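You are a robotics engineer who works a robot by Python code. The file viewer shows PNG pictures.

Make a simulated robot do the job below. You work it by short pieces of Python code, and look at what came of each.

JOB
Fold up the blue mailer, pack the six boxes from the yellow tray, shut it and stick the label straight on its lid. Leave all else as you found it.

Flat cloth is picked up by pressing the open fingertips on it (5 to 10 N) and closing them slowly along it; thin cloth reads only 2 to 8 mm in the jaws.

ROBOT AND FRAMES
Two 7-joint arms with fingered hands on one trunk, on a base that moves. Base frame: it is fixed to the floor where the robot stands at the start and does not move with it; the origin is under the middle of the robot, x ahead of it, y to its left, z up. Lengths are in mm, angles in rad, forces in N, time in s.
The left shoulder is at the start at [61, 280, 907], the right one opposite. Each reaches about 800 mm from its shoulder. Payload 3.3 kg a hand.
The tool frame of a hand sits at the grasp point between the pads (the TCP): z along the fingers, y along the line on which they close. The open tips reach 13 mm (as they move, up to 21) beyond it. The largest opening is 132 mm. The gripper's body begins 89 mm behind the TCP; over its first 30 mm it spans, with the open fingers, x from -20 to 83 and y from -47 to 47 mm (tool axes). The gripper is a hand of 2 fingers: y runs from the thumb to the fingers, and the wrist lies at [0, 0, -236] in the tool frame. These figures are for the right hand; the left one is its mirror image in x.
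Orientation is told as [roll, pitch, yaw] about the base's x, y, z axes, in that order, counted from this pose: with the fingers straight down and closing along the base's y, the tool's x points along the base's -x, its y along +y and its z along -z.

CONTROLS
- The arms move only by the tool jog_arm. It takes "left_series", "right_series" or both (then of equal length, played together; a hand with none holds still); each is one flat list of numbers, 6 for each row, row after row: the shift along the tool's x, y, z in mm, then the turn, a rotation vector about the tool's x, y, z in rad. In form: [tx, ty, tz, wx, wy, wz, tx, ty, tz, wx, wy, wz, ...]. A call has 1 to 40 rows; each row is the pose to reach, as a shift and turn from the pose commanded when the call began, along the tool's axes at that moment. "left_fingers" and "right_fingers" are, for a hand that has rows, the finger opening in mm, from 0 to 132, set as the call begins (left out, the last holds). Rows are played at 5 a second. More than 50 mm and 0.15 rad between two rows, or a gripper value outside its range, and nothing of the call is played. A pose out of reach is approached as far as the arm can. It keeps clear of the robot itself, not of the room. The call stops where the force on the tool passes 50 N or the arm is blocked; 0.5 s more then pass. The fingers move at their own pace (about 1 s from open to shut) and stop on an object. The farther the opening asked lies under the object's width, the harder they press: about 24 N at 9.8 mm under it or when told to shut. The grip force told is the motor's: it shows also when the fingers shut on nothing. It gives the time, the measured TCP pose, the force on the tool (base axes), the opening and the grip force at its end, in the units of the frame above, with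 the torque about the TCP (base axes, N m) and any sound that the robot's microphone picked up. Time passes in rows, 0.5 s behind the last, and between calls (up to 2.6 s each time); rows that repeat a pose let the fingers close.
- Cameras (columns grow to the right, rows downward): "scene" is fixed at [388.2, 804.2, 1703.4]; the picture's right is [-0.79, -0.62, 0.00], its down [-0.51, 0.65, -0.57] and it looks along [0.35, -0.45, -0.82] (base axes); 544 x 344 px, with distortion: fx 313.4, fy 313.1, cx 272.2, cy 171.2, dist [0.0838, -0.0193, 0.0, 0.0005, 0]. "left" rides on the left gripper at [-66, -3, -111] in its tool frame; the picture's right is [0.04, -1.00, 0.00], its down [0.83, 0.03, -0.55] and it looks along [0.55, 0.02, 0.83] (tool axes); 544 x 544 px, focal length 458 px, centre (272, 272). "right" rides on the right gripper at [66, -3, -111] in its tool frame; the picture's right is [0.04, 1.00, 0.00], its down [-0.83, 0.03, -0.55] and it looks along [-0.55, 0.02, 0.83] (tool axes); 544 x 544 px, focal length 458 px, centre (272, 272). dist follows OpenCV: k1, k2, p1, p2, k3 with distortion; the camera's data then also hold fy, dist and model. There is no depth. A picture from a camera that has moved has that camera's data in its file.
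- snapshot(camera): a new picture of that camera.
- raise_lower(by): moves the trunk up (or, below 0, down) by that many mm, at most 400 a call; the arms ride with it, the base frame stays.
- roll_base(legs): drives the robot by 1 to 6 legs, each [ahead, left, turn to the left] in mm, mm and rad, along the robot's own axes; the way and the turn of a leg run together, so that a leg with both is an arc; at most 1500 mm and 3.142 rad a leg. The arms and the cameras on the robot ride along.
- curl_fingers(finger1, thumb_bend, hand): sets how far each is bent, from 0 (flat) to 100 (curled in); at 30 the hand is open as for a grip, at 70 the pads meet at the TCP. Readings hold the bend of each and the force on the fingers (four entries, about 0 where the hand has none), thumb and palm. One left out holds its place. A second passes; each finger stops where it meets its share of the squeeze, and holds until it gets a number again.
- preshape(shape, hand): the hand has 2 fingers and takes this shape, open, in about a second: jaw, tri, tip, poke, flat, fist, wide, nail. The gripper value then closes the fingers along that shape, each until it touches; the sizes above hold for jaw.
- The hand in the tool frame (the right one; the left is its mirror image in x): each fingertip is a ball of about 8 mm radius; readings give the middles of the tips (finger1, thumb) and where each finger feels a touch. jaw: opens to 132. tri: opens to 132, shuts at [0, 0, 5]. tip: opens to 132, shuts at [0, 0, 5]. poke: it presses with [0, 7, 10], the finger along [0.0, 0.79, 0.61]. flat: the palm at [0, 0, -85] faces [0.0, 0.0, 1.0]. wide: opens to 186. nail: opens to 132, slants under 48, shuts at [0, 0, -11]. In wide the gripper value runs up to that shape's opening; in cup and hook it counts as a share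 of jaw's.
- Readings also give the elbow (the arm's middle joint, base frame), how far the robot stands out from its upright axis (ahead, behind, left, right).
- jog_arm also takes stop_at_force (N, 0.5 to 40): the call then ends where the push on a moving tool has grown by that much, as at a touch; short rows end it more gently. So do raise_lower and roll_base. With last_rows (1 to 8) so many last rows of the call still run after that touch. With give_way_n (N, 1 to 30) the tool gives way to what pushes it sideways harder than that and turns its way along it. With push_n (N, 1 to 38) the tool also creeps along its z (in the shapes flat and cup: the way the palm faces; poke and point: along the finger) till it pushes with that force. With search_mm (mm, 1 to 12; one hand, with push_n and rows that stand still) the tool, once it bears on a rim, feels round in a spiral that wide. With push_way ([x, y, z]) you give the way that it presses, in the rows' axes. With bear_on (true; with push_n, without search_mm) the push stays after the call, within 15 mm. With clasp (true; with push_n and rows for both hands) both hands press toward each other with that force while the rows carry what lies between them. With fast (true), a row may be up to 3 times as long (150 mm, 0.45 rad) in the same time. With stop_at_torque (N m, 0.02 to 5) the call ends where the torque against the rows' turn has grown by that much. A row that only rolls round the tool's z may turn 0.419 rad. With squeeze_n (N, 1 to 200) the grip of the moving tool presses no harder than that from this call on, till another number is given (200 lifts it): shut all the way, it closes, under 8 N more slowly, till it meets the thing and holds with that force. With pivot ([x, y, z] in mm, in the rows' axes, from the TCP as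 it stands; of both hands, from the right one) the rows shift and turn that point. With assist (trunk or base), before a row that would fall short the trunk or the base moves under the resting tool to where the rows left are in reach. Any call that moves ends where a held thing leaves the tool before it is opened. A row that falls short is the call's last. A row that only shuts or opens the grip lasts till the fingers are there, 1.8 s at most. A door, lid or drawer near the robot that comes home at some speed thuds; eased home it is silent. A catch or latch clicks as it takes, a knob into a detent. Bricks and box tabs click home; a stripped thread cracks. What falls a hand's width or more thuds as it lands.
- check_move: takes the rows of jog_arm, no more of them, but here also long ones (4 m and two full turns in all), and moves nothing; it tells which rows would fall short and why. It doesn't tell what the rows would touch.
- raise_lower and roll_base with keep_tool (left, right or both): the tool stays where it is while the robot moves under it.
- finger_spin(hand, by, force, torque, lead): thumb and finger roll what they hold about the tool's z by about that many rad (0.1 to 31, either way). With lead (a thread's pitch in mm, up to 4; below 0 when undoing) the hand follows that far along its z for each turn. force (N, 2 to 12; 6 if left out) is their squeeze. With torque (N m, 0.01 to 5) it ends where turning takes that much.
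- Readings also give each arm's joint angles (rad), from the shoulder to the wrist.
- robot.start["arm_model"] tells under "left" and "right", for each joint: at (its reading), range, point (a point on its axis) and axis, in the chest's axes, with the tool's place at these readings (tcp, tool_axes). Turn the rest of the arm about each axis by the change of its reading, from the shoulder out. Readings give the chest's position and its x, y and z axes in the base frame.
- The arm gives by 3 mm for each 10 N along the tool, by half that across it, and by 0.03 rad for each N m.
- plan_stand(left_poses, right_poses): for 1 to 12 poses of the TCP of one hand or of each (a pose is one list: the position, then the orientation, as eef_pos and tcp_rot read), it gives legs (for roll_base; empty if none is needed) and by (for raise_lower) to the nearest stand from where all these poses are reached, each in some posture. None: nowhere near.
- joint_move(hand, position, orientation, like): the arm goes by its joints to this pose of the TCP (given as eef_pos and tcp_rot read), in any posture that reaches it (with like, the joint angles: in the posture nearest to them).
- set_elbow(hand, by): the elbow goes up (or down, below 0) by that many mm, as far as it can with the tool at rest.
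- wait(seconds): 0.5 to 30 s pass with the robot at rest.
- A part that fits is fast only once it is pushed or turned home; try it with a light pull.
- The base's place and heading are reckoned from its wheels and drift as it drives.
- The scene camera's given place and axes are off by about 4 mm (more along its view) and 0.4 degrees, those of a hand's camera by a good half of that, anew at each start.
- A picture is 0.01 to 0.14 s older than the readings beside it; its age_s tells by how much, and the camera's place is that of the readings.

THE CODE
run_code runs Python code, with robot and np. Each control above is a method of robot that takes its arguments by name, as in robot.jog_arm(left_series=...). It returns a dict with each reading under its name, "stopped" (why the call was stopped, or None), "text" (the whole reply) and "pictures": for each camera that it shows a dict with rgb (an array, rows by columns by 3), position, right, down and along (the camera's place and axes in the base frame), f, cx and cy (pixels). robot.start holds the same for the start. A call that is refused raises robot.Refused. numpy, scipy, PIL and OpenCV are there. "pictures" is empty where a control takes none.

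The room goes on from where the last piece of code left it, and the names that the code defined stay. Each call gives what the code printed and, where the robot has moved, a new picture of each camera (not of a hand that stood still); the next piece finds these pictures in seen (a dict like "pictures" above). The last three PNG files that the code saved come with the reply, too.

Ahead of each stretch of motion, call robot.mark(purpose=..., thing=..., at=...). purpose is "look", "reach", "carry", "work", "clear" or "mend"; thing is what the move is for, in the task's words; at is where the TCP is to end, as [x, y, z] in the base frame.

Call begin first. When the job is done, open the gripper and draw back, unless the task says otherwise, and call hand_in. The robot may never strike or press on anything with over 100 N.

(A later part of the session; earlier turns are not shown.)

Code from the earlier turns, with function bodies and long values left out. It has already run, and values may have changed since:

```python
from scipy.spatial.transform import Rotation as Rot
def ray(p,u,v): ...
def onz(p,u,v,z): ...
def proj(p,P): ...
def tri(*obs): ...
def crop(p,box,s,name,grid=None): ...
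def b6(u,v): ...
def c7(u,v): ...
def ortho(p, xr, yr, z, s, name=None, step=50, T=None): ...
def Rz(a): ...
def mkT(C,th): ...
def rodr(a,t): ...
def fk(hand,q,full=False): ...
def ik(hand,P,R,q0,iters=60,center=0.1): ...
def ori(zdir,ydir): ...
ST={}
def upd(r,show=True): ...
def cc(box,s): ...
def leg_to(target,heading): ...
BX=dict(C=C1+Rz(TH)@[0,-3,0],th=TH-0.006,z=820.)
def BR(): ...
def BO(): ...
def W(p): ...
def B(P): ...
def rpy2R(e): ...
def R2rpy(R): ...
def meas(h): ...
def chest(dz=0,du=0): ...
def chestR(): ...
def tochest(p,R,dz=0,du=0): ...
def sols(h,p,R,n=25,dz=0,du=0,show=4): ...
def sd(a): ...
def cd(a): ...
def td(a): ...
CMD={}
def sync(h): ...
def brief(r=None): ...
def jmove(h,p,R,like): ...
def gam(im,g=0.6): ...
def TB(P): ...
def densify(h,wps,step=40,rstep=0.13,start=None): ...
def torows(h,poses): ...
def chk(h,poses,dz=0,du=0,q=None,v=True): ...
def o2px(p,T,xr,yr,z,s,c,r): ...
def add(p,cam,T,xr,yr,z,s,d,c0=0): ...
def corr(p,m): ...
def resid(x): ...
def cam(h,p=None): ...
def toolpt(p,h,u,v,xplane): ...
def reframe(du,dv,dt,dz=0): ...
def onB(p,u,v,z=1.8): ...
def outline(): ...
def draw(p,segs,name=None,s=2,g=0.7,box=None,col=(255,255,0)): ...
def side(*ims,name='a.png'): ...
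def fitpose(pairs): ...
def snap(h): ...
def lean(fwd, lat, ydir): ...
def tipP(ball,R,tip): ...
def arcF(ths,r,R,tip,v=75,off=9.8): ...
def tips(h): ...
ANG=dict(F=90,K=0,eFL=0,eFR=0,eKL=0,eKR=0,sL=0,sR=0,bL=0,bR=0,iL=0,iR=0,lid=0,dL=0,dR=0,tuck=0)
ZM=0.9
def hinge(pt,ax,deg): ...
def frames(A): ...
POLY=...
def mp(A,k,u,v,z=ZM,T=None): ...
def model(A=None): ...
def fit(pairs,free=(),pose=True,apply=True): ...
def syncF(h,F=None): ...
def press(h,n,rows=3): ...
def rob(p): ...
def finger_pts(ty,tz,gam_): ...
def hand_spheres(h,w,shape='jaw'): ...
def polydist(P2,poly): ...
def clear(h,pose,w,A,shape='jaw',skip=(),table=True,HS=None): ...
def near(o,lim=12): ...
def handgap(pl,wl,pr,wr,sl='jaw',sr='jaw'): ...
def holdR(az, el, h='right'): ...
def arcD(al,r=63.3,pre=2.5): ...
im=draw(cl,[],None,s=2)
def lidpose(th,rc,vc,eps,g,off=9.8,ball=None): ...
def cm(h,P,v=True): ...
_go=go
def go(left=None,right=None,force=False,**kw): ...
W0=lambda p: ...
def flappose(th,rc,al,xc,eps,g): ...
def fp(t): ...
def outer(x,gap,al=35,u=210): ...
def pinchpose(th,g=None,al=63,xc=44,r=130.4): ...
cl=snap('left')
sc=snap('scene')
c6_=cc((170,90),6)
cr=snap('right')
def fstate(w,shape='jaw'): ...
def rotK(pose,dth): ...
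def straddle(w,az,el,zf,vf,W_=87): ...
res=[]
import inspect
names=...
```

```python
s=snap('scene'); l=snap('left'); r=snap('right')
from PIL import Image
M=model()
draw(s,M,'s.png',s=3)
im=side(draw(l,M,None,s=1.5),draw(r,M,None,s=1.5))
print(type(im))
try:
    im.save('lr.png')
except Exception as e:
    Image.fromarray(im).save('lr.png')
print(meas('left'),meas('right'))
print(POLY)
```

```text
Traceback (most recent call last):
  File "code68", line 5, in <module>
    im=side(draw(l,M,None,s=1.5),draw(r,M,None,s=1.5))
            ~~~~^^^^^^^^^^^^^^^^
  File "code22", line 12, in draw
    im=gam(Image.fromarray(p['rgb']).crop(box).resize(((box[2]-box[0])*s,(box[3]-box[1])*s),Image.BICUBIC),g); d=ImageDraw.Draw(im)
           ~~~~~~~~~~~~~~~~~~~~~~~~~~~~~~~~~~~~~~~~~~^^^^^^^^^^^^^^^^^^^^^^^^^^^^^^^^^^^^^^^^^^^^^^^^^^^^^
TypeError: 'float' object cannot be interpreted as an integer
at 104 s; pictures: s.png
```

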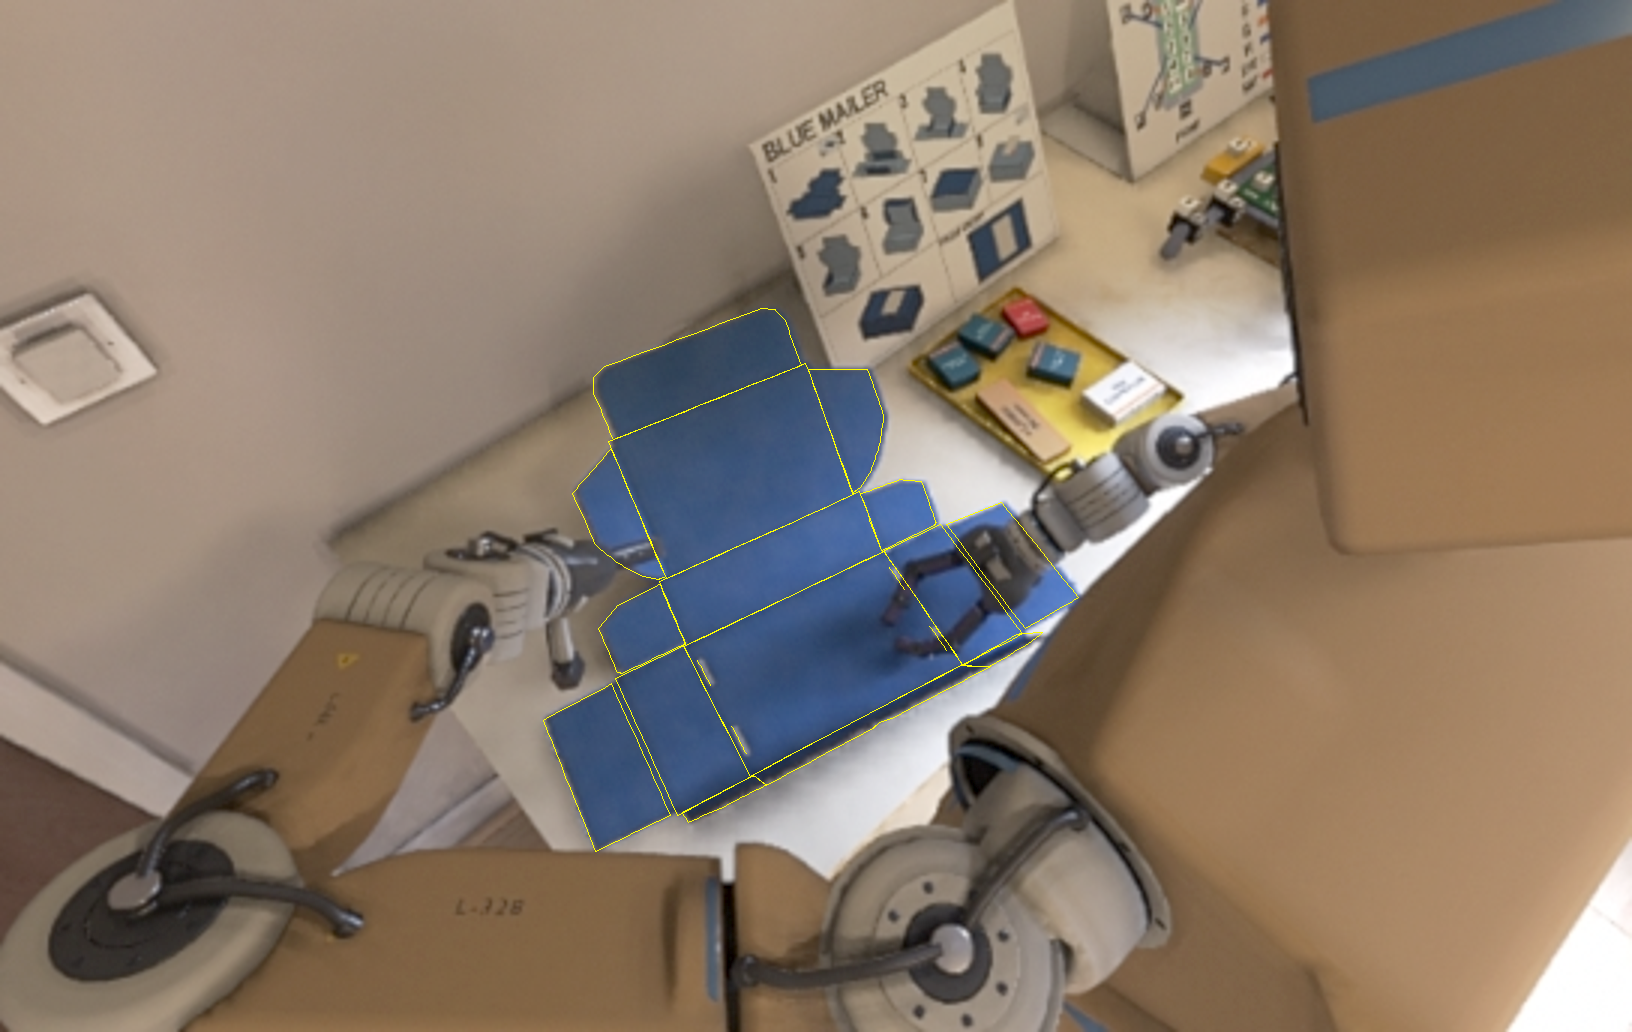

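```python
a=draw(l,M,None,s=1); b=draw(r,M,None,s=1)
im=side(a,b)
print(type(im))
im.resize((1632,816)).save('lr.png')
for h in ('left','right'):
    p,R=meas(h); print(h,np.round(p,1),np.round(R,2)); print(tips(h))
for k,v in POLY.items(): print(k,np.round(np.array(v),1).tolist())
print(ST.keys())
import dis
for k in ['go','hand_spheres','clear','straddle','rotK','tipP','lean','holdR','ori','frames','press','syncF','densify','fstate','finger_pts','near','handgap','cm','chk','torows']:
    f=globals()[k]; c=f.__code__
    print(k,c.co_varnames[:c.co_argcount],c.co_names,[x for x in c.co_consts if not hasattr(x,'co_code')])
```

```text
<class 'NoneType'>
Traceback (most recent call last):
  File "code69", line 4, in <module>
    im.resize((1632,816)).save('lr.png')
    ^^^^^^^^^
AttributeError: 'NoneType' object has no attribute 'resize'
at 104 s; pictures: a.png
```

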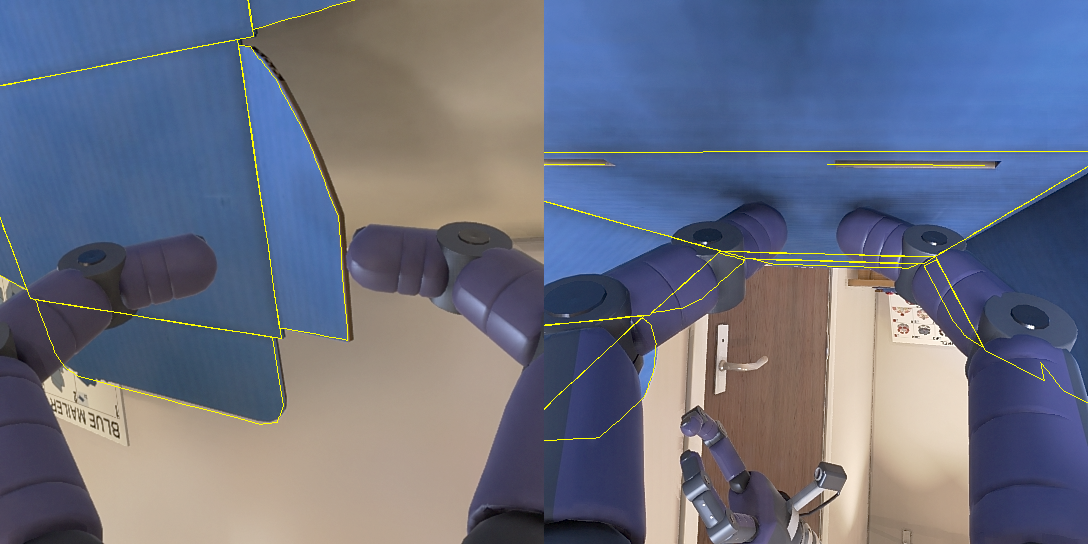

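```python
for h in ('left','right'):
    p,R=meas(h); print(h,np.round(p,1),np.round(R,2)); print(tips(h))
for k,v in POLY.items(): print(k,np.round(np.array(v),1).tolist())
print(ST.keys())
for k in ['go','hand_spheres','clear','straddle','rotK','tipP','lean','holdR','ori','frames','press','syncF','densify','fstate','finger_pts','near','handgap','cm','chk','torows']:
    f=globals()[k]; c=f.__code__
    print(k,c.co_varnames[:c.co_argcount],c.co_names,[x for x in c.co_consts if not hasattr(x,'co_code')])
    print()
```

```text
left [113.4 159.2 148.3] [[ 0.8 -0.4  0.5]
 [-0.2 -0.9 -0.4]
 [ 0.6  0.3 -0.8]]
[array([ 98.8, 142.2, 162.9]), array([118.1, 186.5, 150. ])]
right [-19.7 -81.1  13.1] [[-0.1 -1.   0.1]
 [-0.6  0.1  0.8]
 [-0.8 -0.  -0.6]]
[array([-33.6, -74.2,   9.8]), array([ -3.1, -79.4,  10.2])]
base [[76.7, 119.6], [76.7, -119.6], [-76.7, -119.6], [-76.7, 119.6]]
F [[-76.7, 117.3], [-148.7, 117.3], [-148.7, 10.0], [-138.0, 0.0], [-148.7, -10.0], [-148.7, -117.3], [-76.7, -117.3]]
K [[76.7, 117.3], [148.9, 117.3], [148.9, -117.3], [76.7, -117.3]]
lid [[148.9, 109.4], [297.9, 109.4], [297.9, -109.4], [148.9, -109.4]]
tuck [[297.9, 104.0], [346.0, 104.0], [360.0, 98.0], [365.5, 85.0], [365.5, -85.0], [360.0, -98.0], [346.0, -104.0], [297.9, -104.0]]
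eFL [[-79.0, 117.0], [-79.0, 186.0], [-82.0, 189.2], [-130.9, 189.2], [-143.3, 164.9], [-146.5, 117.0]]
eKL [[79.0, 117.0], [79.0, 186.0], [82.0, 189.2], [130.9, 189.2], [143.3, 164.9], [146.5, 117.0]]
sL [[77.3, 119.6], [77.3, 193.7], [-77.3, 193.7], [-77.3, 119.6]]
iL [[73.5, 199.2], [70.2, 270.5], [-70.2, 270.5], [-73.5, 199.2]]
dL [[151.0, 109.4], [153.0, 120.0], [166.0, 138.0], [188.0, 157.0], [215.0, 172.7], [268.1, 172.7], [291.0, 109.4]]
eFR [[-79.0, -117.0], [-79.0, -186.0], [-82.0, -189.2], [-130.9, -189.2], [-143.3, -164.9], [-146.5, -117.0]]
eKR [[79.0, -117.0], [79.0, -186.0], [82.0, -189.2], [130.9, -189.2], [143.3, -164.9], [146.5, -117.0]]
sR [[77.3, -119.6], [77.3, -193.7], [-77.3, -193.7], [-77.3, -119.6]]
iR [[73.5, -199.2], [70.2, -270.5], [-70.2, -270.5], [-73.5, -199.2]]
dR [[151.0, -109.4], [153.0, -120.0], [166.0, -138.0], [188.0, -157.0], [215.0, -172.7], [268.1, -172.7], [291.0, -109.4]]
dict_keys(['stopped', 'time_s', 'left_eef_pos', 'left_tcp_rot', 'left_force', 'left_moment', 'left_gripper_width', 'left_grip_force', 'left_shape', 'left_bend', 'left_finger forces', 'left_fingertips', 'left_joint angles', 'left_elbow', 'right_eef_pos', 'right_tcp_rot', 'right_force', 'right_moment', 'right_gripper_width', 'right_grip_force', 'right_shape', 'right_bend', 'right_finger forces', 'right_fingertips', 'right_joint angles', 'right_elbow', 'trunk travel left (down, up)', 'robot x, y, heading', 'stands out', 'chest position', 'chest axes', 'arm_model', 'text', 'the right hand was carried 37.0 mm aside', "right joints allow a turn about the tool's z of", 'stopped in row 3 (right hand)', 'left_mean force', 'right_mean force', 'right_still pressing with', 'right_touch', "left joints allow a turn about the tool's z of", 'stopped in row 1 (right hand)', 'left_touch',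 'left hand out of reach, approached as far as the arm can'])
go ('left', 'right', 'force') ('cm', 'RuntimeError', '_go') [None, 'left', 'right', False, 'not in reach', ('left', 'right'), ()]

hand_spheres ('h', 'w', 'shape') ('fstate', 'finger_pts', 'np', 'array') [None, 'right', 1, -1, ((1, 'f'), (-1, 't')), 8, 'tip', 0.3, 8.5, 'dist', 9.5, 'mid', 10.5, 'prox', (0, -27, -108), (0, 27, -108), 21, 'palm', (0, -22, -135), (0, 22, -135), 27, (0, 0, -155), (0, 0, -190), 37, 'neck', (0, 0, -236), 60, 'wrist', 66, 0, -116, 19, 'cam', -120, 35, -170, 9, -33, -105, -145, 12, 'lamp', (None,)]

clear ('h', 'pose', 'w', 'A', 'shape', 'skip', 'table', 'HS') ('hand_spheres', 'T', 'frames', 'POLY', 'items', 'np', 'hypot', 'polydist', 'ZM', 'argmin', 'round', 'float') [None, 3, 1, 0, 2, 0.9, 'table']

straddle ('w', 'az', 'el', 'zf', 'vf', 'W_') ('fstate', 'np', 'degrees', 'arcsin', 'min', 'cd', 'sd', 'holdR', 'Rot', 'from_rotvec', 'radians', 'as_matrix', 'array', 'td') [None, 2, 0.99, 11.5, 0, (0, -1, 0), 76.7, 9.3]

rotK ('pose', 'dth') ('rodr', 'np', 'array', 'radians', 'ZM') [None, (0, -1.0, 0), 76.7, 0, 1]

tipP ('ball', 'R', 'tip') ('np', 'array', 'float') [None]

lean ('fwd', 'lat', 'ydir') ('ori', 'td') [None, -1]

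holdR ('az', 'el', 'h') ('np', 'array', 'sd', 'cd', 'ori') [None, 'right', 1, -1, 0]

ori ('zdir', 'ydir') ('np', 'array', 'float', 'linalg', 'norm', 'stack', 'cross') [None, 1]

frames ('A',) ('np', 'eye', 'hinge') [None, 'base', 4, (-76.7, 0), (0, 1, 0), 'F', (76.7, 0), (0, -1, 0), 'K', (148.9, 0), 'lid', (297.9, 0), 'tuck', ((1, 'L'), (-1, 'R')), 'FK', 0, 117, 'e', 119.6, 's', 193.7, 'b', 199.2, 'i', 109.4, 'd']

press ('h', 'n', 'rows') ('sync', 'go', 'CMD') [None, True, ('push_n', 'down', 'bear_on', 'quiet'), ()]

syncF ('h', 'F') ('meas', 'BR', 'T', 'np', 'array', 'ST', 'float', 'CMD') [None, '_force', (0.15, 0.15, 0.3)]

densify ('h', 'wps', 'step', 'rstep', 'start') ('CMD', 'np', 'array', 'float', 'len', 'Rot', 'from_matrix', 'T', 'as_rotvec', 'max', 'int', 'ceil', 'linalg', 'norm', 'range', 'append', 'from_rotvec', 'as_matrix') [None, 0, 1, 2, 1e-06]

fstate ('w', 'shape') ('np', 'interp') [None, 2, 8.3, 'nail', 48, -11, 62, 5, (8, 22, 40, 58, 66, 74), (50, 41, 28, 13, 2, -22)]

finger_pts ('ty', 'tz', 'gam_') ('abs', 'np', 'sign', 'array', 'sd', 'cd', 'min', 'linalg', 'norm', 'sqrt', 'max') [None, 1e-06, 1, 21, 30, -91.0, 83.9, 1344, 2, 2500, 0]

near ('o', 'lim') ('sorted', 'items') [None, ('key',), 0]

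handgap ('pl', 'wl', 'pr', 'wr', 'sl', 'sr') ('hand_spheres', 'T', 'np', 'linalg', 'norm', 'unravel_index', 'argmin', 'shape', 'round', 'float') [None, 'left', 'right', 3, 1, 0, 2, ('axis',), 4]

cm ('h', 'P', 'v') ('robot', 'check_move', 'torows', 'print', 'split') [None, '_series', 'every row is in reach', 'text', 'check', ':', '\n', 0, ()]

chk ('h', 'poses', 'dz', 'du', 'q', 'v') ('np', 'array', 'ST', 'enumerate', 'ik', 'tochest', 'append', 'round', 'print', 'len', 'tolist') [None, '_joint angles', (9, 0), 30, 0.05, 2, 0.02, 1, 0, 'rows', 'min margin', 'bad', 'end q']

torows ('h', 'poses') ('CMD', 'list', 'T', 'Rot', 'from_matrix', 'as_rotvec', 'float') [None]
at 104 s; pictures: none, as the robot has not moved
```

```python
HS=hand_spheres('left',40,'nail')
print(type(HS),len(HS))
for x in HS: print(np.round(np.array(x),1).tolist() if not isinstance(x[0],str) else x)
print(clear('left',meas('left'),35,ANG,'nail'))
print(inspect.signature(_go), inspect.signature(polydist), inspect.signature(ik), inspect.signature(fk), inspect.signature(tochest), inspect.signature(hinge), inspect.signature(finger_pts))
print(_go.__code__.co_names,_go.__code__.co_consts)
print(CMD)
print(np.round(ST['left_joint angles'],2),np.round(ST['right_joint angles'],2))
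for j in robot.start['arm_model']['left']['joints'] if 'joints' in robot.start['arm_model']['left'] else robot.start['arm_model']['left'].items(): print(j)
print(ST['text'])
```

```text
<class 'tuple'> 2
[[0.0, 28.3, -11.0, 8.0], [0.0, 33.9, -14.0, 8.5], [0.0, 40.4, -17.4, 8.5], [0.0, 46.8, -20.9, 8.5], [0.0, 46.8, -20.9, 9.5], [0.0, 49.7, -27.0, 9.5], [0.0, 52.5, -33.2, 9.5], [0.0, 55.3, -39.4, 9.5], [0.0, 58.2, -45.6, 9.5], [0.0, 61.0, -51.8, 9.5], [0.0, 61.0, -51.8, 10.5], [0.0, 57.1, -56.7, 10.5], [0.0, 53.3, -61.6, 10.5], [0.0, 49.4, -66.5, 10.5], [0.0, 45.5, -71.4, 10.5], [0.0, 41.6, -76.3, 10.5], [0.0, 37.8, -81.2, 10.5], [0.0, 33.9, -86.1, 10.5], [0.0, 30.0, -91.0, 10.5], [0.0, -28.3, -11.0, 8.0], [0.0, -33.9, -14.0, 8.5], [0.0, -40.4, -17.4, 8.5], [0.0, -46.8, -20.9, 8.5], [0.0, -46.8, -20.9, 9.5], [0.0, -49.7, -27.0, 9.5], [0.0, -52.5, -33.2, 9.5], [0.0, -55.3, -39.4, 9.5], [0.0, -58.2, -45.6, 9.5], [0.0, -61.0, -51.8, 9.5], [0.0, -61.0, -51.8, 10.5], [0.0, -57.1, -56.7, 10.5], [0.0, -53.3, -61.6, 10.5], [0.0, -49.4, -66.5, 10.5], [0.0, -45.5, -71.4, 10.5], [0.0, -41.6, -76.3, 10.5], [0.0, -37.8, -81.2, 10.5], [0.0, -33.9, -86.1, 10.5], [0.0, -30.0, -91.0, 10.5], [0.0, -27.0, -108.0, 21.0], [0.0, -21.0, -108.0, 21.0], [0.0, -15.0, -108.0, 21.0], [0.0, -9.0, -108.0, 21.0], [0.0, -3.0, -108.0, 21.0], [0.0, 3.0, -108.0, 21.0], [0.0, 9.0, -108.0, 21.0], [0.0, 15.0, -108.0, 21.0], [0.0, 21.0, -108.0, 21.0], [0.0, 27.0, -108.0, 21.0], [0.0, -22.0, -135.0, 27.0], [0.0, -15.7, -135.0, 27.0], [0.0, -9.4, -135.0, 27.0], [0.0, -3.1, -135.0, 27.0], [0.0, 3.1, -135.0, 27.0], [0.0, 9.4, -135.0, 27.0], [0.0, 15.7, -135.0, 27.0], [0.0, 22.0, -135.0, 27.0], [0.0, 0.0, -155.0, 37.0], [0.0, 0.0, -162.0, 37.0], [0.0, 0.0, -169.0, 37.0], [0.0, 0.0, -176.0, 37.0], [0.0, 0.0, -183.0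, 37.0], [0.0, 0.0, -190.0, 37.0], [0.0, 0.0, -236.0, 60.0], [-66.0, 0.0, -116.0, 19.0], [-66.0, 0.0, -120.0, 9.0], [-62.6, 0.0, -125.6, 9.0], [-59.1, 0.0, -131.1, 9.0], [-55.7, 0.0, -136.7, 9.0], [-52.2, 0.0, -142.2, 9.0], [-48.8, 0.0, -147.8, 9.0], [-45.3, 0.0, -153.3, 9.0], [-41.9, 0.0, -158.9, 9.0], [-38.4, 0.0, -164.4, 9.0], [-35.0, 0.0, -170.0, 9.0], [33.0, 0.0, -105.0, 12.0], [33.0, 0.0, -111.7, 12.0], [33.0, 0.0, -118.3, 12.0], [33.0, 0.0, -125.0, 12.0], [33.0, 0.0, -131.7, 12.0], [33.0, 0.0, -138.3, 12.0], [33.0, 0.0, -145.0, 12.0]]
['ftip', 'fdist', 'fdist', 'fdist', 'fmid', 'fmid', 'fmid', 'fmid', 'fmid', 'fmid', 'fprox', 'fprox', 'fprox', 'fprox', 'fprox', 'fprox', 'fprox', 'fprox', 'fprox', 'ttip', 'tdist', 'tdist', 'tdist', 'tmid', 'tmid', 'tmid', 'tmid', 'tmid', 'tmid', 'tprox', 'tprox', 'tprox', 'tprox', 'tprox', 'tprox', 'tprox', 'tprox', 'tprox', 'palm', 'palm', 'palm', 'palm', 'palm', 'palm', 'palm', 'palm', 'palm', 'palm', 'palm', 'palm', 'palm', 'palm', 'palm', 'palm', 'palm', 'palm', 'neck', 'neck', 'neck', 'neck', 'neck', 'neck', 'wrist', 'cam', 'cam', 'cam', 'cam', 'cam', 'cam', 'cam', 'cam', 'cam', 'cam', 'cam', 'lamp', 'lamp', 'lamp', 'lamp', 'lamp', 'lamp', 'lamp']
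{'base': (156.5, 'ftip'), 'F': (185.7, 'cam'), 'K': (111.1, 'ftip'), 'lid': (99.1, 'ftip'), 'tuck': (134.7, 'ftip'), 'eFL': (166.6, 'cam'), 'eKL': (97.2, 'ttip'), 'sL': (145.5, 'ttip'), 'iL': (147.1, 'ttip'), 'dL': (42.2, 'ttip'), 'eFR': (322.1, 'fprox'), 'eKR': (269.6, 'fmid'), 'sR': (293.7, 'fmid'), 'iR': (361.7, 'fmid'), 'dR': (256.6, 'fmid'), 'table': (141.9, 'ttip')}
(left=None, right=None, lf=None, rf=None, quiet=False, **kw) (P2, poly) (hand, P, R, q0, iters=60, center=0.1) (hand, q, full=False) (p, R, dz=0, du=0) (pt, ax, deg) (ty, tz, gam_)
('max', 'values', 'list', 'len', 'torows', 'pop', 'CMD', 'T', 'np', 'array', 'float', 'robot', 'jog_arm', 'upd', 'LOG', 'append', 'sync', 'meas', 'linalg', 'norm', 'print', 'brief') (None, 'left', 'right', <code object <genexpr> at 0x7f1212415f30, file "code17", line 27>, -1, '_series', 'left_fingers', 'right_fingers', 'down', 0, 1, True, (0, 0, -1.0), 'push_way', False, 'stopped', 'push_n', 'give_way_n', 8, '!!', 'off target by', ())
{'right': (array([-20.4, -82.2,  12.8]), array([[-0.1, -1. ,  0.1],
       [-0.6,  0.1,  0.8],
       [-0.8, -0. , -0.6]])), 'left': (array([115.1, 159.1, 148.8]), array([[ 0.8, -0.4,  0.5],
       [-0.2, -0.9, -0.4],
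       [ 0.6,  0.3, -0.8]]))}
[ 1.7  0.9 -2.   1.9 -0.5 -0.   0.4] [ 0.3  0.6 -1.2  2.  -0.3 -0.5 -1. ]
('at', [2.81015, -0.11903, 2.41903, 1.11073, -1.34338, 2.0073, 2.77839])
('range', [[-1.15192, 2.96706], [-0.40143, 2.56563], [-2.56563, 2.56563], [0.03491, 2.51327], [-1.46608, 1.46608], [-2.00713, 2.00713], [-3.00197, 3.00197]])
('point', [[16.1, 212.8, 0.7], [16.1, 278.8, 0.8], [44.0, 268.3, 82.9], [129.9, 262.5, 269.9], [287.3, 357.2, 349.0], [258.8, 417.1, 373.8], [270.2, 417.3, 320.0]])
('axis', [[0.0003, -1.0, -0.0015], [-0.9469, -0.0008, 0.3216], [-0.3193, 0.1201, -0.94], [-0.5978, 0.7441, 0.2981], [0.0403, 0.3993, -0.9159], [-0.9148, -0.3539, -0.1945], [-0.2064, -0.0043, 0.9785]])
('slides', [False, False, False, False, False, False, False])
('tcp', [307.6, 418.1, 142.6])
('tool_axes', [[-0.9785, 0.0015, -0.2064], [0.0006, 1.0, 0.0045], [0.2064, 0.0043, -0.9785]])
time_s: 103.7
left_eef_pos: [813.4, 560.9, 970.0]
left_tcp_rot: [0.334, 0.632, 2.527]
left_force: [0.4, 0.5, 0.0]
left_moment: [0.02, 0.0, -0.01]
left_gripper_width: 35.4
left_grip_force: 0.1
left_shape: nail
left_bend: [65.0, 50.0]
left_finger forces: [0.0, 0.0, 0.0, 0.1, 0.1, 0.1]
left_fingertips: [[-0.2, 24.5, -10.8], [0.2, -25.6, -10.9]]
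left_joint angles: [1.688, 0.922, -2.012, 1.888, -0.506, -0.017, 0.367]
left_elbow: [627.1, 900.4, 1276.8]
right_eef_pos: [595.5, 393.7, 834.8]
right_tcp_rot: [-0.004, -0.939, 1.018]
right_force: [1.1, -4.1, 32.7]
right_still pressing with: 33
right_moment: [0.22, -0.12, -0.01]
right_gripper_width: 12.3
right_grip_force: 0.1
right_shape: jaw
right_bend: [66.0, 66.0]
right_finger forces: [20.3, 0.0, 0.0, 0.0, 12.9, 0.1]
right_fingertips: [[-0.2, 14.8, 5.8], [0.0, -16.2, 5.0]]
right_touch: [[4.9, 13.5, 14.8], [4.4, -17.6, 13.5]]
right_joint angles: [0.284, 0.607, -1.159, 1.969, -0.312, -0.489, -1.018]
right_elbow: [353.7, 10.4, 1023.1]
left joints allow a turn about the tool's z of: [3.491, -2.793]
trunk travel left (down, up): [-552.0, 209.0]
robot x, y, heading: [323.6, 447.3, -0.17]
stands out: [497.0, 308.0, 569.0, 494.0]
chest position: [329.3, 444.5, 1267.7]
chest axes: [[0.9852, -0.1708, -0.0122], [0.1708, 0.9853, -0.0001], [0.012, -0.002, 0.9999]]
at 104 s; pictures: none, as the robot has not moved
```

```python
np.set_printoptions(precision=2,suppress=True,linewidth=160)
from scipy.optimize import minimize, least_squares
from scipy.spatial.transform import Rotation as Rot, Slerp
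def AA(**k):
    A=dict(ANG); A.update(k); return A
print(mp(ANG,'base',0,0),mp(ANG,'base',0,0,z=0),ZM, mp(AA(K=90,eKL=90),'eKL',76.7+50,117+55,z=-0.9))
_HSC={}
def HSP(h,w,shape):
    k=(h,round(w,1),shape)
    if k not in _HSC:
        S,n=hand_spheres(h,w,shape); _HSC[k]=(np.array(S),np.array(n))
    return _HSC[k]
def dists(h,pose,w,A,shape='jaw',panels=None):
    S,n=HSP(h,w,shape); P=S[:,:3]@pose[1].T+pose[0]; T=frames(A); out={}
    for k in (panels or POLY):
        o=mp(A,k,0,0,z=0,T=T); Rk=T[k][:3,:3]
        Q=(P-o)@Rk
        out[k]=np.hypot(polydist(Q[:,:2],np.array(POLY[k])),Q[:,2])-0.9-S[:,3]
    out['table']=P[:,2]-S[:,3]
    return out,n
d,n=dists('left',meas('left'),35,ANG,'nail'); print({k:round(v.min(),1) for k,v in d.items()})
def handR(az,fwd,lat):
    # y axis azimuth az (deg, 0 = -v, + toward +u), lean fwd/lat
    return lean(fwd,lat,(sd(az),-cd(az),0))
print(handR(0,20,10))
def earpath(ear,w,o0,o1,h=50,x=55,es=np.arange(-8,126,9.5),A0=None,hand='left',finger=-1):
    A0=A0 or ANG
    su=1 if ear[1]=='K' else -1; sv=1 if ear[2]=='L' else -1
    tip=np.array([0,finger*(w/2+8.3),-11.]); out=[]
    for e in es:
        t=max(0,(e-es[0])/(es[-1]-es[0])); o=np.array(o0)*(1-t)+np.array(o1)*t
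        R=handR(*o) if hand=='left' else handRR(*o)
        A=dict(A0); A[ear]=e
        b=mp(A,ear,su*(76.7+h),sv*(117+x),z=-9.2)
        A[ear]=max(e,0)
        out.append(((b-R@tip,R),A))
    return out
def score(path,w,ear,hand='left',pf='t',v=False,other=None):
    m=1e9; who=None; me=1e9
    for pose,A in path:
        d,n=dists(hand,pose,w,A,'nail')
        push=(n==pf+'tip')|(n==pf+'dist')
        for k,x in d.items():
            if k==ear:
                me=min(me,x[(n==pf+'dist')].min()); x=np.where(push,99,x+6)
            if x.min()<m: m=x.min(); who=(k,n[x.argmin()],round(A[ear]))
    return m,who,me
for ear,azs in (('eKL',(-30,-45,-60,-75)),('eFL',(15,30,45,60))):
  for az in azs:
    for fwd,lat in ((10,-10),(25,-10),(10,-25),(25,-25),(0,0)):
        p=earpath(ear,42,(az,fwd,lat),(az*0.6,fwd,lat),es=np.linspace(-8,125,8))
        print(ear,az,fwd,lat,score(p,42,ear))
```

```text
[0.  0.  0.9] [0. 0. 0.] 0.9 [ 21.7 118.8  50.9]
{'base': np.float64(157.4), 'F': np.float64(186.5), 'K': np.float64(111.8), 'lid': np.float64(99.9), 'tuck': np.float64(135.3), 'eFL': np.float64(167.4), 'eKL': np.float64(97.9), 'sL': np.float64(146.4), 'iL': np.float64(147.9), 'dL': np.float64(42.6), 'eFR': np.float64(322.7), 'eKR': np.float64(270.0), 'sR': np.float64(294.2), 'iR': np.float64(362.2), 'dR': np.float64(257.0), 'table': np.float64(141.9)}
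[[ 0.94  0.06  0.34]
 [ 0.   -0.99  0.16]
 [ 0.34 -0.15 -0.93]]
eKL -30 10 -10 (np.float64(-2.1039306388437353), ('K', np.str_('ftip'), 0), np.float64(0.5054631598125532))
eKL -30 25 -10 (np.float64(-7.504557247339751), ('K', np.str_('ftip'), 0), np.float64(-0.6890944270545258))
eKL -30 10 -25 (np.float64(9.71752578960719), ('K', np.str_('ftip'), 0), np.float64(1.7840857510644046))
eKL -30 25 -25 (np.float64(2.927267599247589), ('K', np.str_('ftip'), 0), np.float64(0.910872163940132))
eKL -30 0 0 (np.float64(-5.0987773994810635), ('K', np.str_('ftip'), 0), np.float64(0.3759621030951621))
eKL -45 10 -10 (np.float64(7.240929555989085), ('K', np.str_('ftip'), 0), np.float64(0.8406003961540591))
eKL -45 25 -10 (np.float64(-1.2815798991915859), ('K', np.str_('fdist'), 0), np.float64(-0.42617038111312056))
eKL -45 10 -25 (np.float64(13.193267827384918), ('eKL', np.str_('tmid'), 11), np.float64(1.9529671198085552))
eKL -45 25 -25 (np.float64(7.240929555989078), ('K', np.str_('ftip'), 0), np.float64(0.8811308124462496))
eKL -45 0 0 (np.float64(5.784229188419641), ('dL', np.str_('palm'), 0), np.float64(0.9725179964905379))
eKL -60 10 -10 (np.float64(9.619324345194261), ('sL', np.str_('ftip'), 0), np.float64(0.9840948658651314))
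eKL -60 25 -10 (np.float64(-1.8688874351341935), ('sL', np.str_('ftip'), 0), np.float64(-0.35919374254504177))
eKL -60 10 -25 (np.float64(13.579187062255286), ('eKL', np.str_('tmid'), 11), np.float64(1.9002758276144185))
eKL -60 25 -25 (np.float64(6.144626668112252), ('sL', np.str_('ftip'), 0), np.float64(0.7060465291349232))
eKL -60 0 0 (np.float64(6.294643285899465), ('dL', np.str_('palm'), 0), np.float64(1.3692745304098537))
eKL -75 10 -10 (np.float64(6.257439368189475), ('sL', np.str_('ftip'), 0), np.float64(0.927410743007929))
eKL -75 25 -10 (np.float64(-7.1959531613591565), ('sL', np.str_('ftip'), 0), np.float64(-0.6622407342541035))
eKL -75 10 -25 (np.float64(10.855307285711078), ('sL', np.str_('ftip'), 0), np.float64(1.6471886770673727))
eKL -75 25 -25 (np.float64(-0.8201178279938954), ('sL', np.str_('ftip'), 0), np.float64(0.38201211604283714))
eKL -75 0 0 (np.float64(6.721767327663912), ('dL', np.str_('palm'), 0), np.float64(1.542179943179562))
eFL 15 10 -10 (np.float64(-8.061752881702708), ('F', np.str_('ftip'), 0), np.float64(1.5436974121508218))
eFL 15 25 -10 (np.float64(-9.083210457218485), ('F', np.str_('fdist'), 0), np.float64(2.015288807317173))
eFL 15 10 -25 (np.float64(-2.0467306007060424), ('F', np.str_('ftip'), 0), np.float64(2.206234092323161))
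eFL 15 25 -25 (np.float64(-8.070611472864424), ('F', np.str_('ftip'), 0), np.float64(2.291695656001833))
eFL 15 0 0 (np.float64(-8.602047074861112), ('F', np.str_('fdist'), 0), np.float64(0.5885627692203013))
eFL 30 10 -10 (np.float64(5.528131765786792), ('F', np.str_('ftip'), 0), np.float64(2.626449726078137))
eFL 30 25 -10 (np.float64(3.3146379377358084), ('F', np.str_('ftip'), 0), np.float64(3.1597157900333563))
eFL 30 10 -25 (np.float64(12.993753794069114), ('F', np.str_('ftip'), 0), np.float64(3.3201412058350233))
eFL 30 25 -25 (np.float64(8.507545789059463), ('F', np.str_('ftip'), 0), np.float64(3.5578323018885545))
eFL 30 0 0 (np.float64(0.19501635022981922), ('F', np.str_('ftip'), 0), np.float64(1.5901683283529433))
eFL 45 10 -10 (np.float64(16.141471329327032), ('eFL', np.str_('tmid'), 125), np.float64(3.202441398798106))
eFL 45 25 -10 (np.float64(15.232711191198835), ('eFL', np.str_('tmid'), 125), np.float64(2.9298133573596434))
eFL 45 10 -25 (np.float64(15.537737922781158), ('eFL', np.str_('tmid'), 125), np.float64(3.021321376834363))
eFL 45 25 -25 (np.float64(15.181435063279519), ('eFL', np.str_('tmid'), 125), np.float64(2.914430518983856))
eFL 45 0 0 (np.float64(13.635838421449566), ('F', np.str_('ftip'), 0), np.float64(2.397924385499918))
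eFL 60 10 -10 (np.float64(13.540424246234817), ('eFL', np.str_('tmid'), 125), np.float64(2.422127273870448))
eFL 60 25 -10 (np.float64(12.556839534352424), ('eFL', np.str_('tmid'), 125), np.float64(2.127051860305727))
eFL 60 10 -25 (np.float64(12.876907314049863), ('eFL', np.str_('tmid'), 125), np.float64(2.2230721942149643))
eFL 60 25 -25 (np.float64(12.16043827179921), ('eFL', np.str_('tmid'), 125), np.float64(2.0081314815397686))
eFL 60 0 0 (np.float64(14.361948831911139), ('eFL', np.str_('tmid'), 125), np.float64(2.6685846495733454))
at 104 s; pictures: none, as the robot has not moved
```

```python
def pathclear(h,P,w,A,shape,start=None,sub=3,skip=()):
    prev=start or CMD[h]; m=1e9; who=None
    for i,q in enumerate(P):
        sl=Slerp([0,1],Rot.from_matrix([prev[1],q[1]]))
        for t in np.arange(1,sub+1)/sub:
            pose=(prev[0]*(1-t)+q[0]*t,sl(t).as_matrix())
            d,n=dists(h,pose,w,A,shape)
            for k,x in d.items():
                if k in skip: continue
                if x.min()<m: m=x.min(); who=(k,str(n[x.argmin()]),i)
        prev=q
    return round(float(m),1),who
wN=44
pk=earpath('eKL',wN,(-50,10,-20),(-22,12,-20),es=np.linspace(-10,124,11))
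print(score(pk,wN,'eKL'))
p0,R0_=pk[0][0]
sync('left')
app=densify('left',[(p0+[-4,42,55],R0_),(p0+[0,34,10],R0_,30),(p0+[0,16,0],R0_,25),(p0,R0_,25)],step=40)
print(len(app),pathclear('left',app,wN,ANG,'nail'))
P=app+[q for q,_ in pk[1:]]
print(cm('left',P)); chk('left',P)
print([handgap(q,wN,meas('right'),12,'nail','jaw') for q in P[-3:]])
for q in P: print(q[0])
```

```text
(np.float64(10.939331974717605), ('eKL', np.str_('tmid'), 3), np.float64(1.002911485991369))
9 (7.1, ('eKL', 'ttip', 7))
check left : every row is in reach
True
left rows 19 min margin (np.float64(0.42), 16) bad [] end q [1.34, 0.55, -1.61, 1.74, -1.03, -0.17, 0.43]
[(150.5, 'fmid', 'ttip'), (140.1, 'fmid', 'ttip'), (130.1, 'fmid', 'tdist')]
[110.87 165.14 132.27]
[108.31 171.13 116.23]
[105.74 177.11 100.2 ]
[103.17 183.1   84.16]
[100.6  189.08  68.13]
[102.6  185.08  45.63]
[104.6  181.08  23.13]
[104.6  163.08  13.13]
[104.6  147.08  13.13]
[ 96.85 149.18  22.84]
[ 88.9  148.31  32.81]
[ 81.22 144.45  42.54]
[ 74.3  137.77  51.52]
[ 68.56 128.59  59.28]
[ 64.36 117.36  65.41]
[ 62.01 104.67  69.62]
[61.68 91.15 71.68]
[63.47 77.53 71.53]
[67.34 64.49 69.17]
at 104 s; pictures: scene
```

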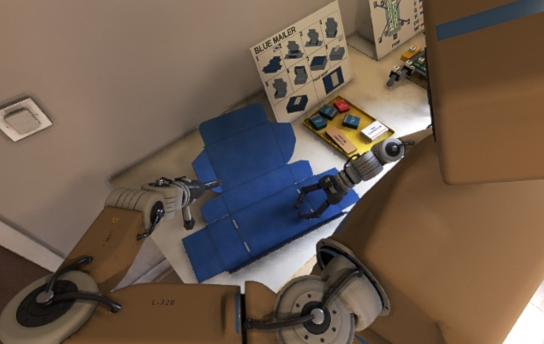

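```python
robot.mark(purpose='reach',thing='left back ear of the mailer',at=W(app[-1][0]).tolist())
r=go(left=app,lf=wN)
l0=snap('left')
robot.mark(purpose='work',thing='left back ear of the mailer',at=W(pk[-1][0][0]).tolist())
r=go(left=[q for q,_ in pk[1:5]])
l1=snap('left'); s1=snap('scene')
print(ST['left_force'],ST['left_finger forces'],ST.get('left_touch'))
side(draw(l0,model(),None,s=1),draw(l1,model(pk[4][1]),None,s=1))
draw(s1,model(pk[4][1]),'s.png',s=5,box=(160,120,360,290))
```

```text
left  p [104.83 146.36  13.4 ] z [0.17, -0.34, -0.93] y [-0.78, -0.61, 0.08] F [ 0.07 -0.41 -0.7 ] w 42.1 g 0.0 ff [0.0, 0.1, 0.0, 0.0, 0.0, 0.0]
      q [1.51, 0.5, -2.15, 1.39, -0.59, 0.2, -0.17] tips [[-0.2, 29.7, -11.2], [0.2, -31.3, -11.1]] nail [61.0, 43.0]
right p [-19.41 -80.73  12.8 ] z [0.12, 0.8, -0.59] y [-0.99, 0.15, -0.0] F [ 2.32 -3.57 31.4 ] w 15.4 g 0.0 ff [17.7, 0.1, 0.0, 0.1, 14.2, 0.0]
      q [0.28, 0.61, -1.16, 1.97, -0.31, -0.49, -1.02] tips [[0.7, 14.7, 5.7], [-0.1, -16.7, 4.5]] jaw [66.0, 65.0]
t 106.0 stopped None ['right_still pressing with: 33', 'right_touch: [[5.2, 14.1, 14.1], [4.2, -16.8, 14.1]]', "left joints allow a turn about the tool's z of: [2.967, -3.665]"]
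left  p [ 75.87 135.73  52.3 ] z [0.18, -0.34, -0.92] y [-0.66, -0.74, 0.14] F [ 1.17  0.07 -0.6 ] w 42.2 g 0.1 ff [0.1, 0.0, 0.0, 0.1, 1.3, 0.1]
      q [1.59, 0.63, -2.08, 1.67, -0.69, 0.07, 0.09] tips [[-0.2, 29.7, -11.2], [0.2, -31.3, -11.1]] nail [61.0, 42.0]
right p [-19.65 -80.94  13.1 ] z [0.12, 0.8, -0.59] y [-0.99, 0.15, -0.0] F [ 1.9  -4.63 32.4 ] w 13.2 g 0.0 ff [17.9, 0.1, 0.1, 0.0, 14.6, 0.0]
      q [0.28, 0.61, -1.16, 1.97, -0.31, -0.49, -1.02] tips [[-0.2, 14.8, 5.0], [0.2, -15.9, 4.8]] jaw [66.0, 66.0]
t 107.3 stopped None ['left_touch: [-, [-0.4, -24.1, -14.0]]', 'right_still pressing with: 33', 'right_touch: [[4.8, 14.1, 15.0], [4.9, -18.0, 14.4]]', "left joints allow a turn about the tool's z of: [3.316, -3.142]"]
[1.1, -0.4, -0.6] [0.1, 0.0, 0.0, 0.1, 1.3, 0.1] [None, [-0.4, -24.1, -14.0]]
at 107 s; pictures: scene, left, a.png, s.png
```

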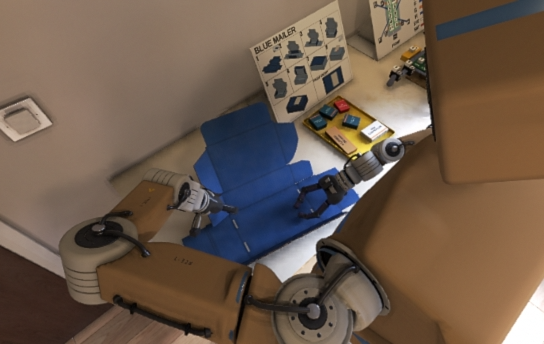

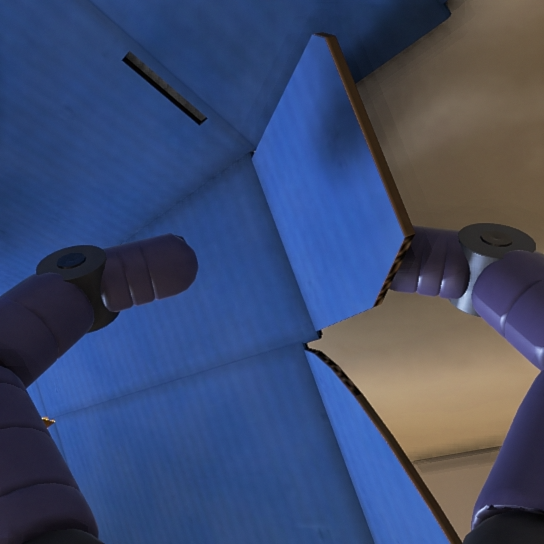

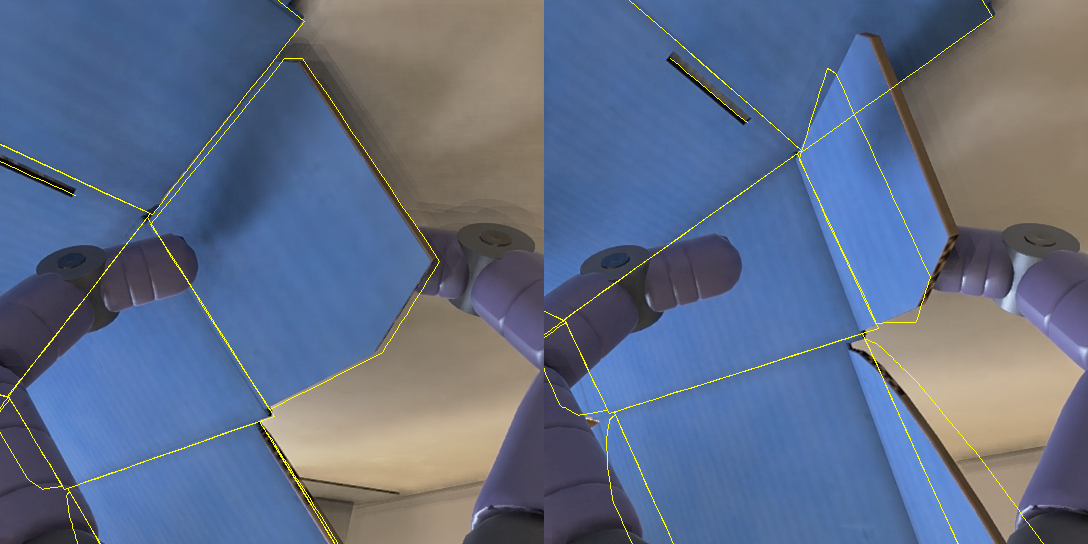

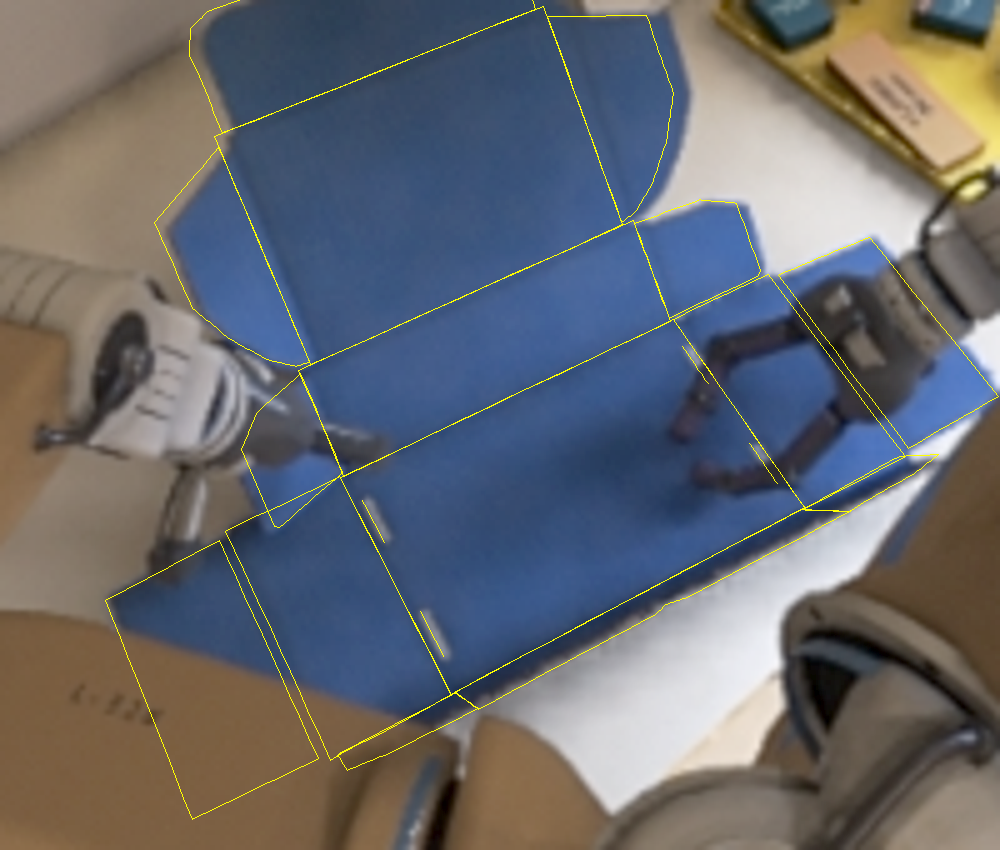

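```python
r=go(left=[q for q,_ in pk[5:]])
l1=snap('left')
ex=earpath('eKL',wN,(-22,12,-20),(-22,12,-20),es=np.array([124,132,140,148,156]))
for q,A in ex: print(q[0],near(clear('left',q,wN,A,'nail'),20))
print(ST['left_force'],ST['left_finger forces'],ST.get('left_touch'))
draw(l1,model(pk[-1][1]),'a.png',s=2)
```

```text
left  p [69.09 63.32 70.4 ] z [0.19, -0.34, -0.92] y [-0.44, -0.87, 0.23] F [0.14 0.93 0.6 ] w 42.2 g 0.0 ff [0.0, 0.0, 0.0, 0.0, 0.6, 0.0]
      q [1.56, 0.51, -1.96, 1.79, -0.79, -0.08, 0.56] tips [[-0.2, 29.7, -11.2], [0.0, -29.3, -11.8]] nail [61.0, 43.0]
right p [-19.46 -80.86  13.  ] z [0.12, 0.8, -0.59] y [-0.99, 0.15, -0.0] F [ 2.28 -2.5  33.2 ] w 13.8 g 0.1 ff [16.4, 0.0, 0.1, 0.0, 15.5, 0.0]
      q [0.28, 0.61, -1.16, 1.97, -0.31, -0.49, -1.02] tips [[-0.6, 14.6, 5.7], [-0.3, -14.8, 5.2]] jaw [66.0, 66.0]
t 109.0 stopped None ['left_touch: [-, [4.9, -24.1, -4.1]]', 'right_still pressing with: 33', 'right_touch: [[5.2, 13.9, 14.1], [5.0, -16.3, 14.0]]', "left joints allow a turn about the tool's z of: [3.665, -2.618]"]
[67.34 64.49 69.17] {'eKL': (1.2, 'ttip')}
[69.8  57.58 66.53] {'eKL': (1.2, 'ttip')}
[72.9  51.23 63.21] {'eKL': (1.2, 'ttip')}
[76.57 45.58 59.27] {'eKL': (1.2, 'ttip')}
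[80.74 40.74 54.8 ] {'eKL': (1.2, 'ttip')}
[0.5, 0.8, 0.6] [0.0, 0.0, 0.0, 0.0, 0.6, 0.0] [None, [4.9, -24.1, -4.1]]
at 109 s; pictures: scene, left, a.png
```

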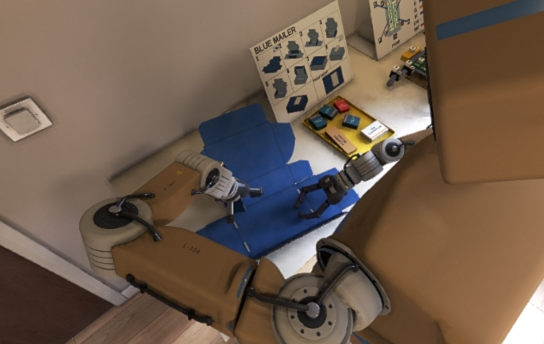

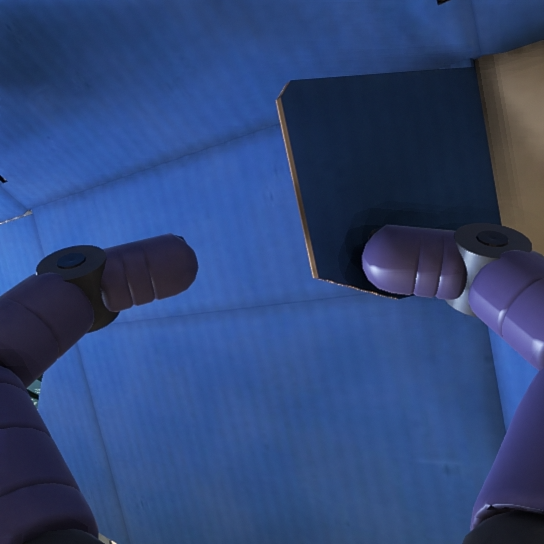

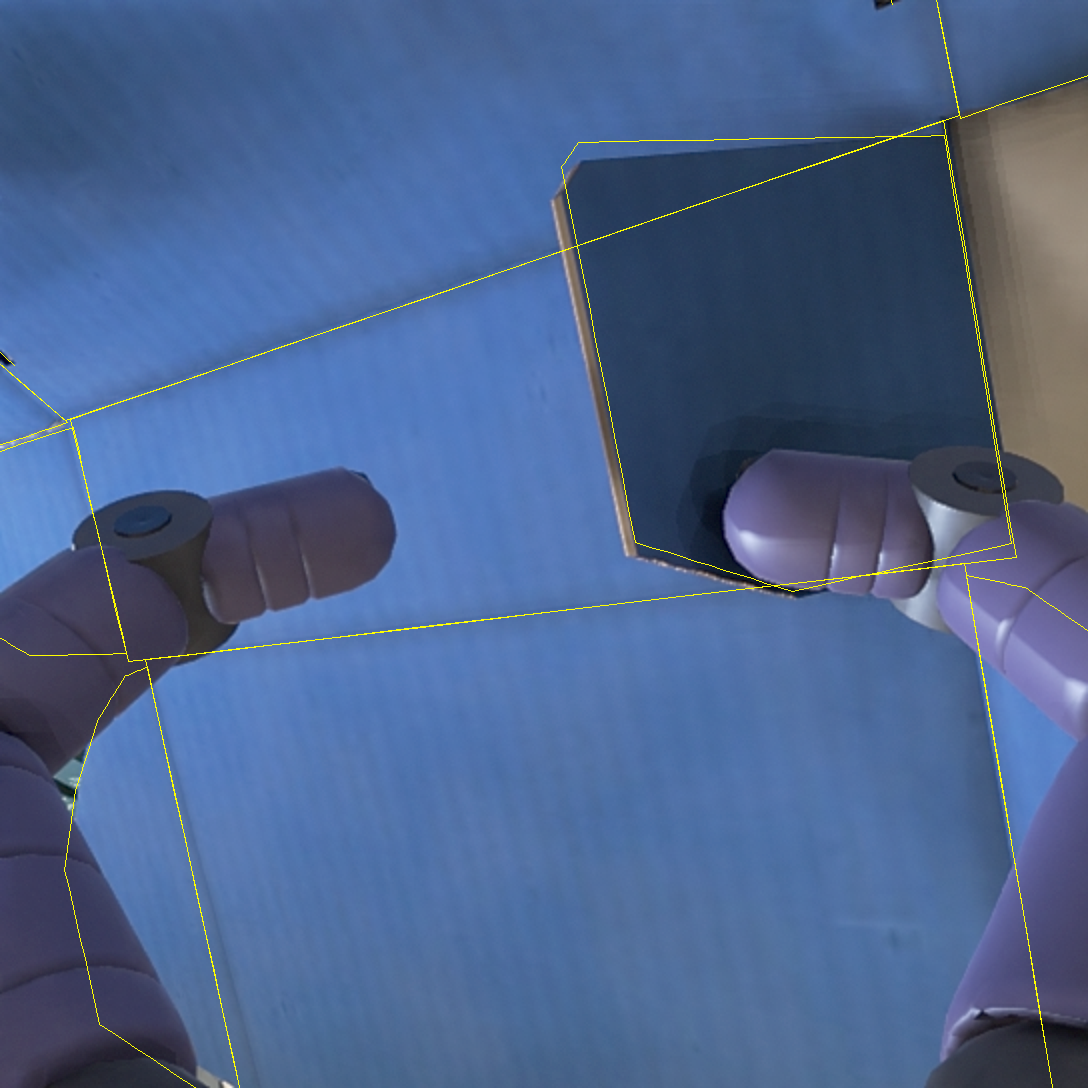

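```python
r=go(left=[q for q,_ in ex[1:]],stop_at_force=2.5)
l1=snap('left')
print(ST['left_force'],ST['left_finger forces'],ST.get('left_touch'))
draw(l1,model(ex[-1][1]),'a.png',s=2)
```

```text
left  p [83.13 39.55 55.4 ] z [0.2, -0.34, -0.92] y [-0.44, -0.87, 0.22] F [-1.87  0.28 -0.1 ] w 42.2 g 0.1 ff [0.0, 0.0, 0.0, 0.0, 0.5, 0.0]
      q [1.52, 0.42, -1.95, 1.69, -0.77, -0.09, 0.56] tips [[-0.2, 29.7, -11.2], [0.6, -30.8, -9.4]] nail [61.0, 44.0]
right p [-19.46 -80.86  13.  ] z [0.12, 0.8, -0.59] y [-0.99, 0.15, -0.0] F [ 2.44 -2.1  32.1 ] w 13.8 g 0.1 ff [16.3, 0.1, 0.0, 0.0, 15.7, 0.0]
      q [0.28, 0.61, -1.16, 1.97, -0.31, -0.49, -1.02] tips [[-0.6, 14.6, 5.7], [-0.3, -14.8, 5.2]] jaw [66.0, 66.0]
t 110.7 stopped None ['left_touch: [-, [4.8, -25.3, -2.2]]', 'right_still pressing with: 33', 'right_touch: [[4.8, 13.9, 13.4], [5.1, -17.1, 14.1]]', "left joints allow a turn about the tool's z of: [3.84, -2.618]"]
[-1.6, 1.0, -0.1] [0.0, 0.0, 0.0, 0.0, 0.5, 0.0] [None, [4.8, -25.3, -2.2]]
at 111 s; pictures: scene, left, a.png
```

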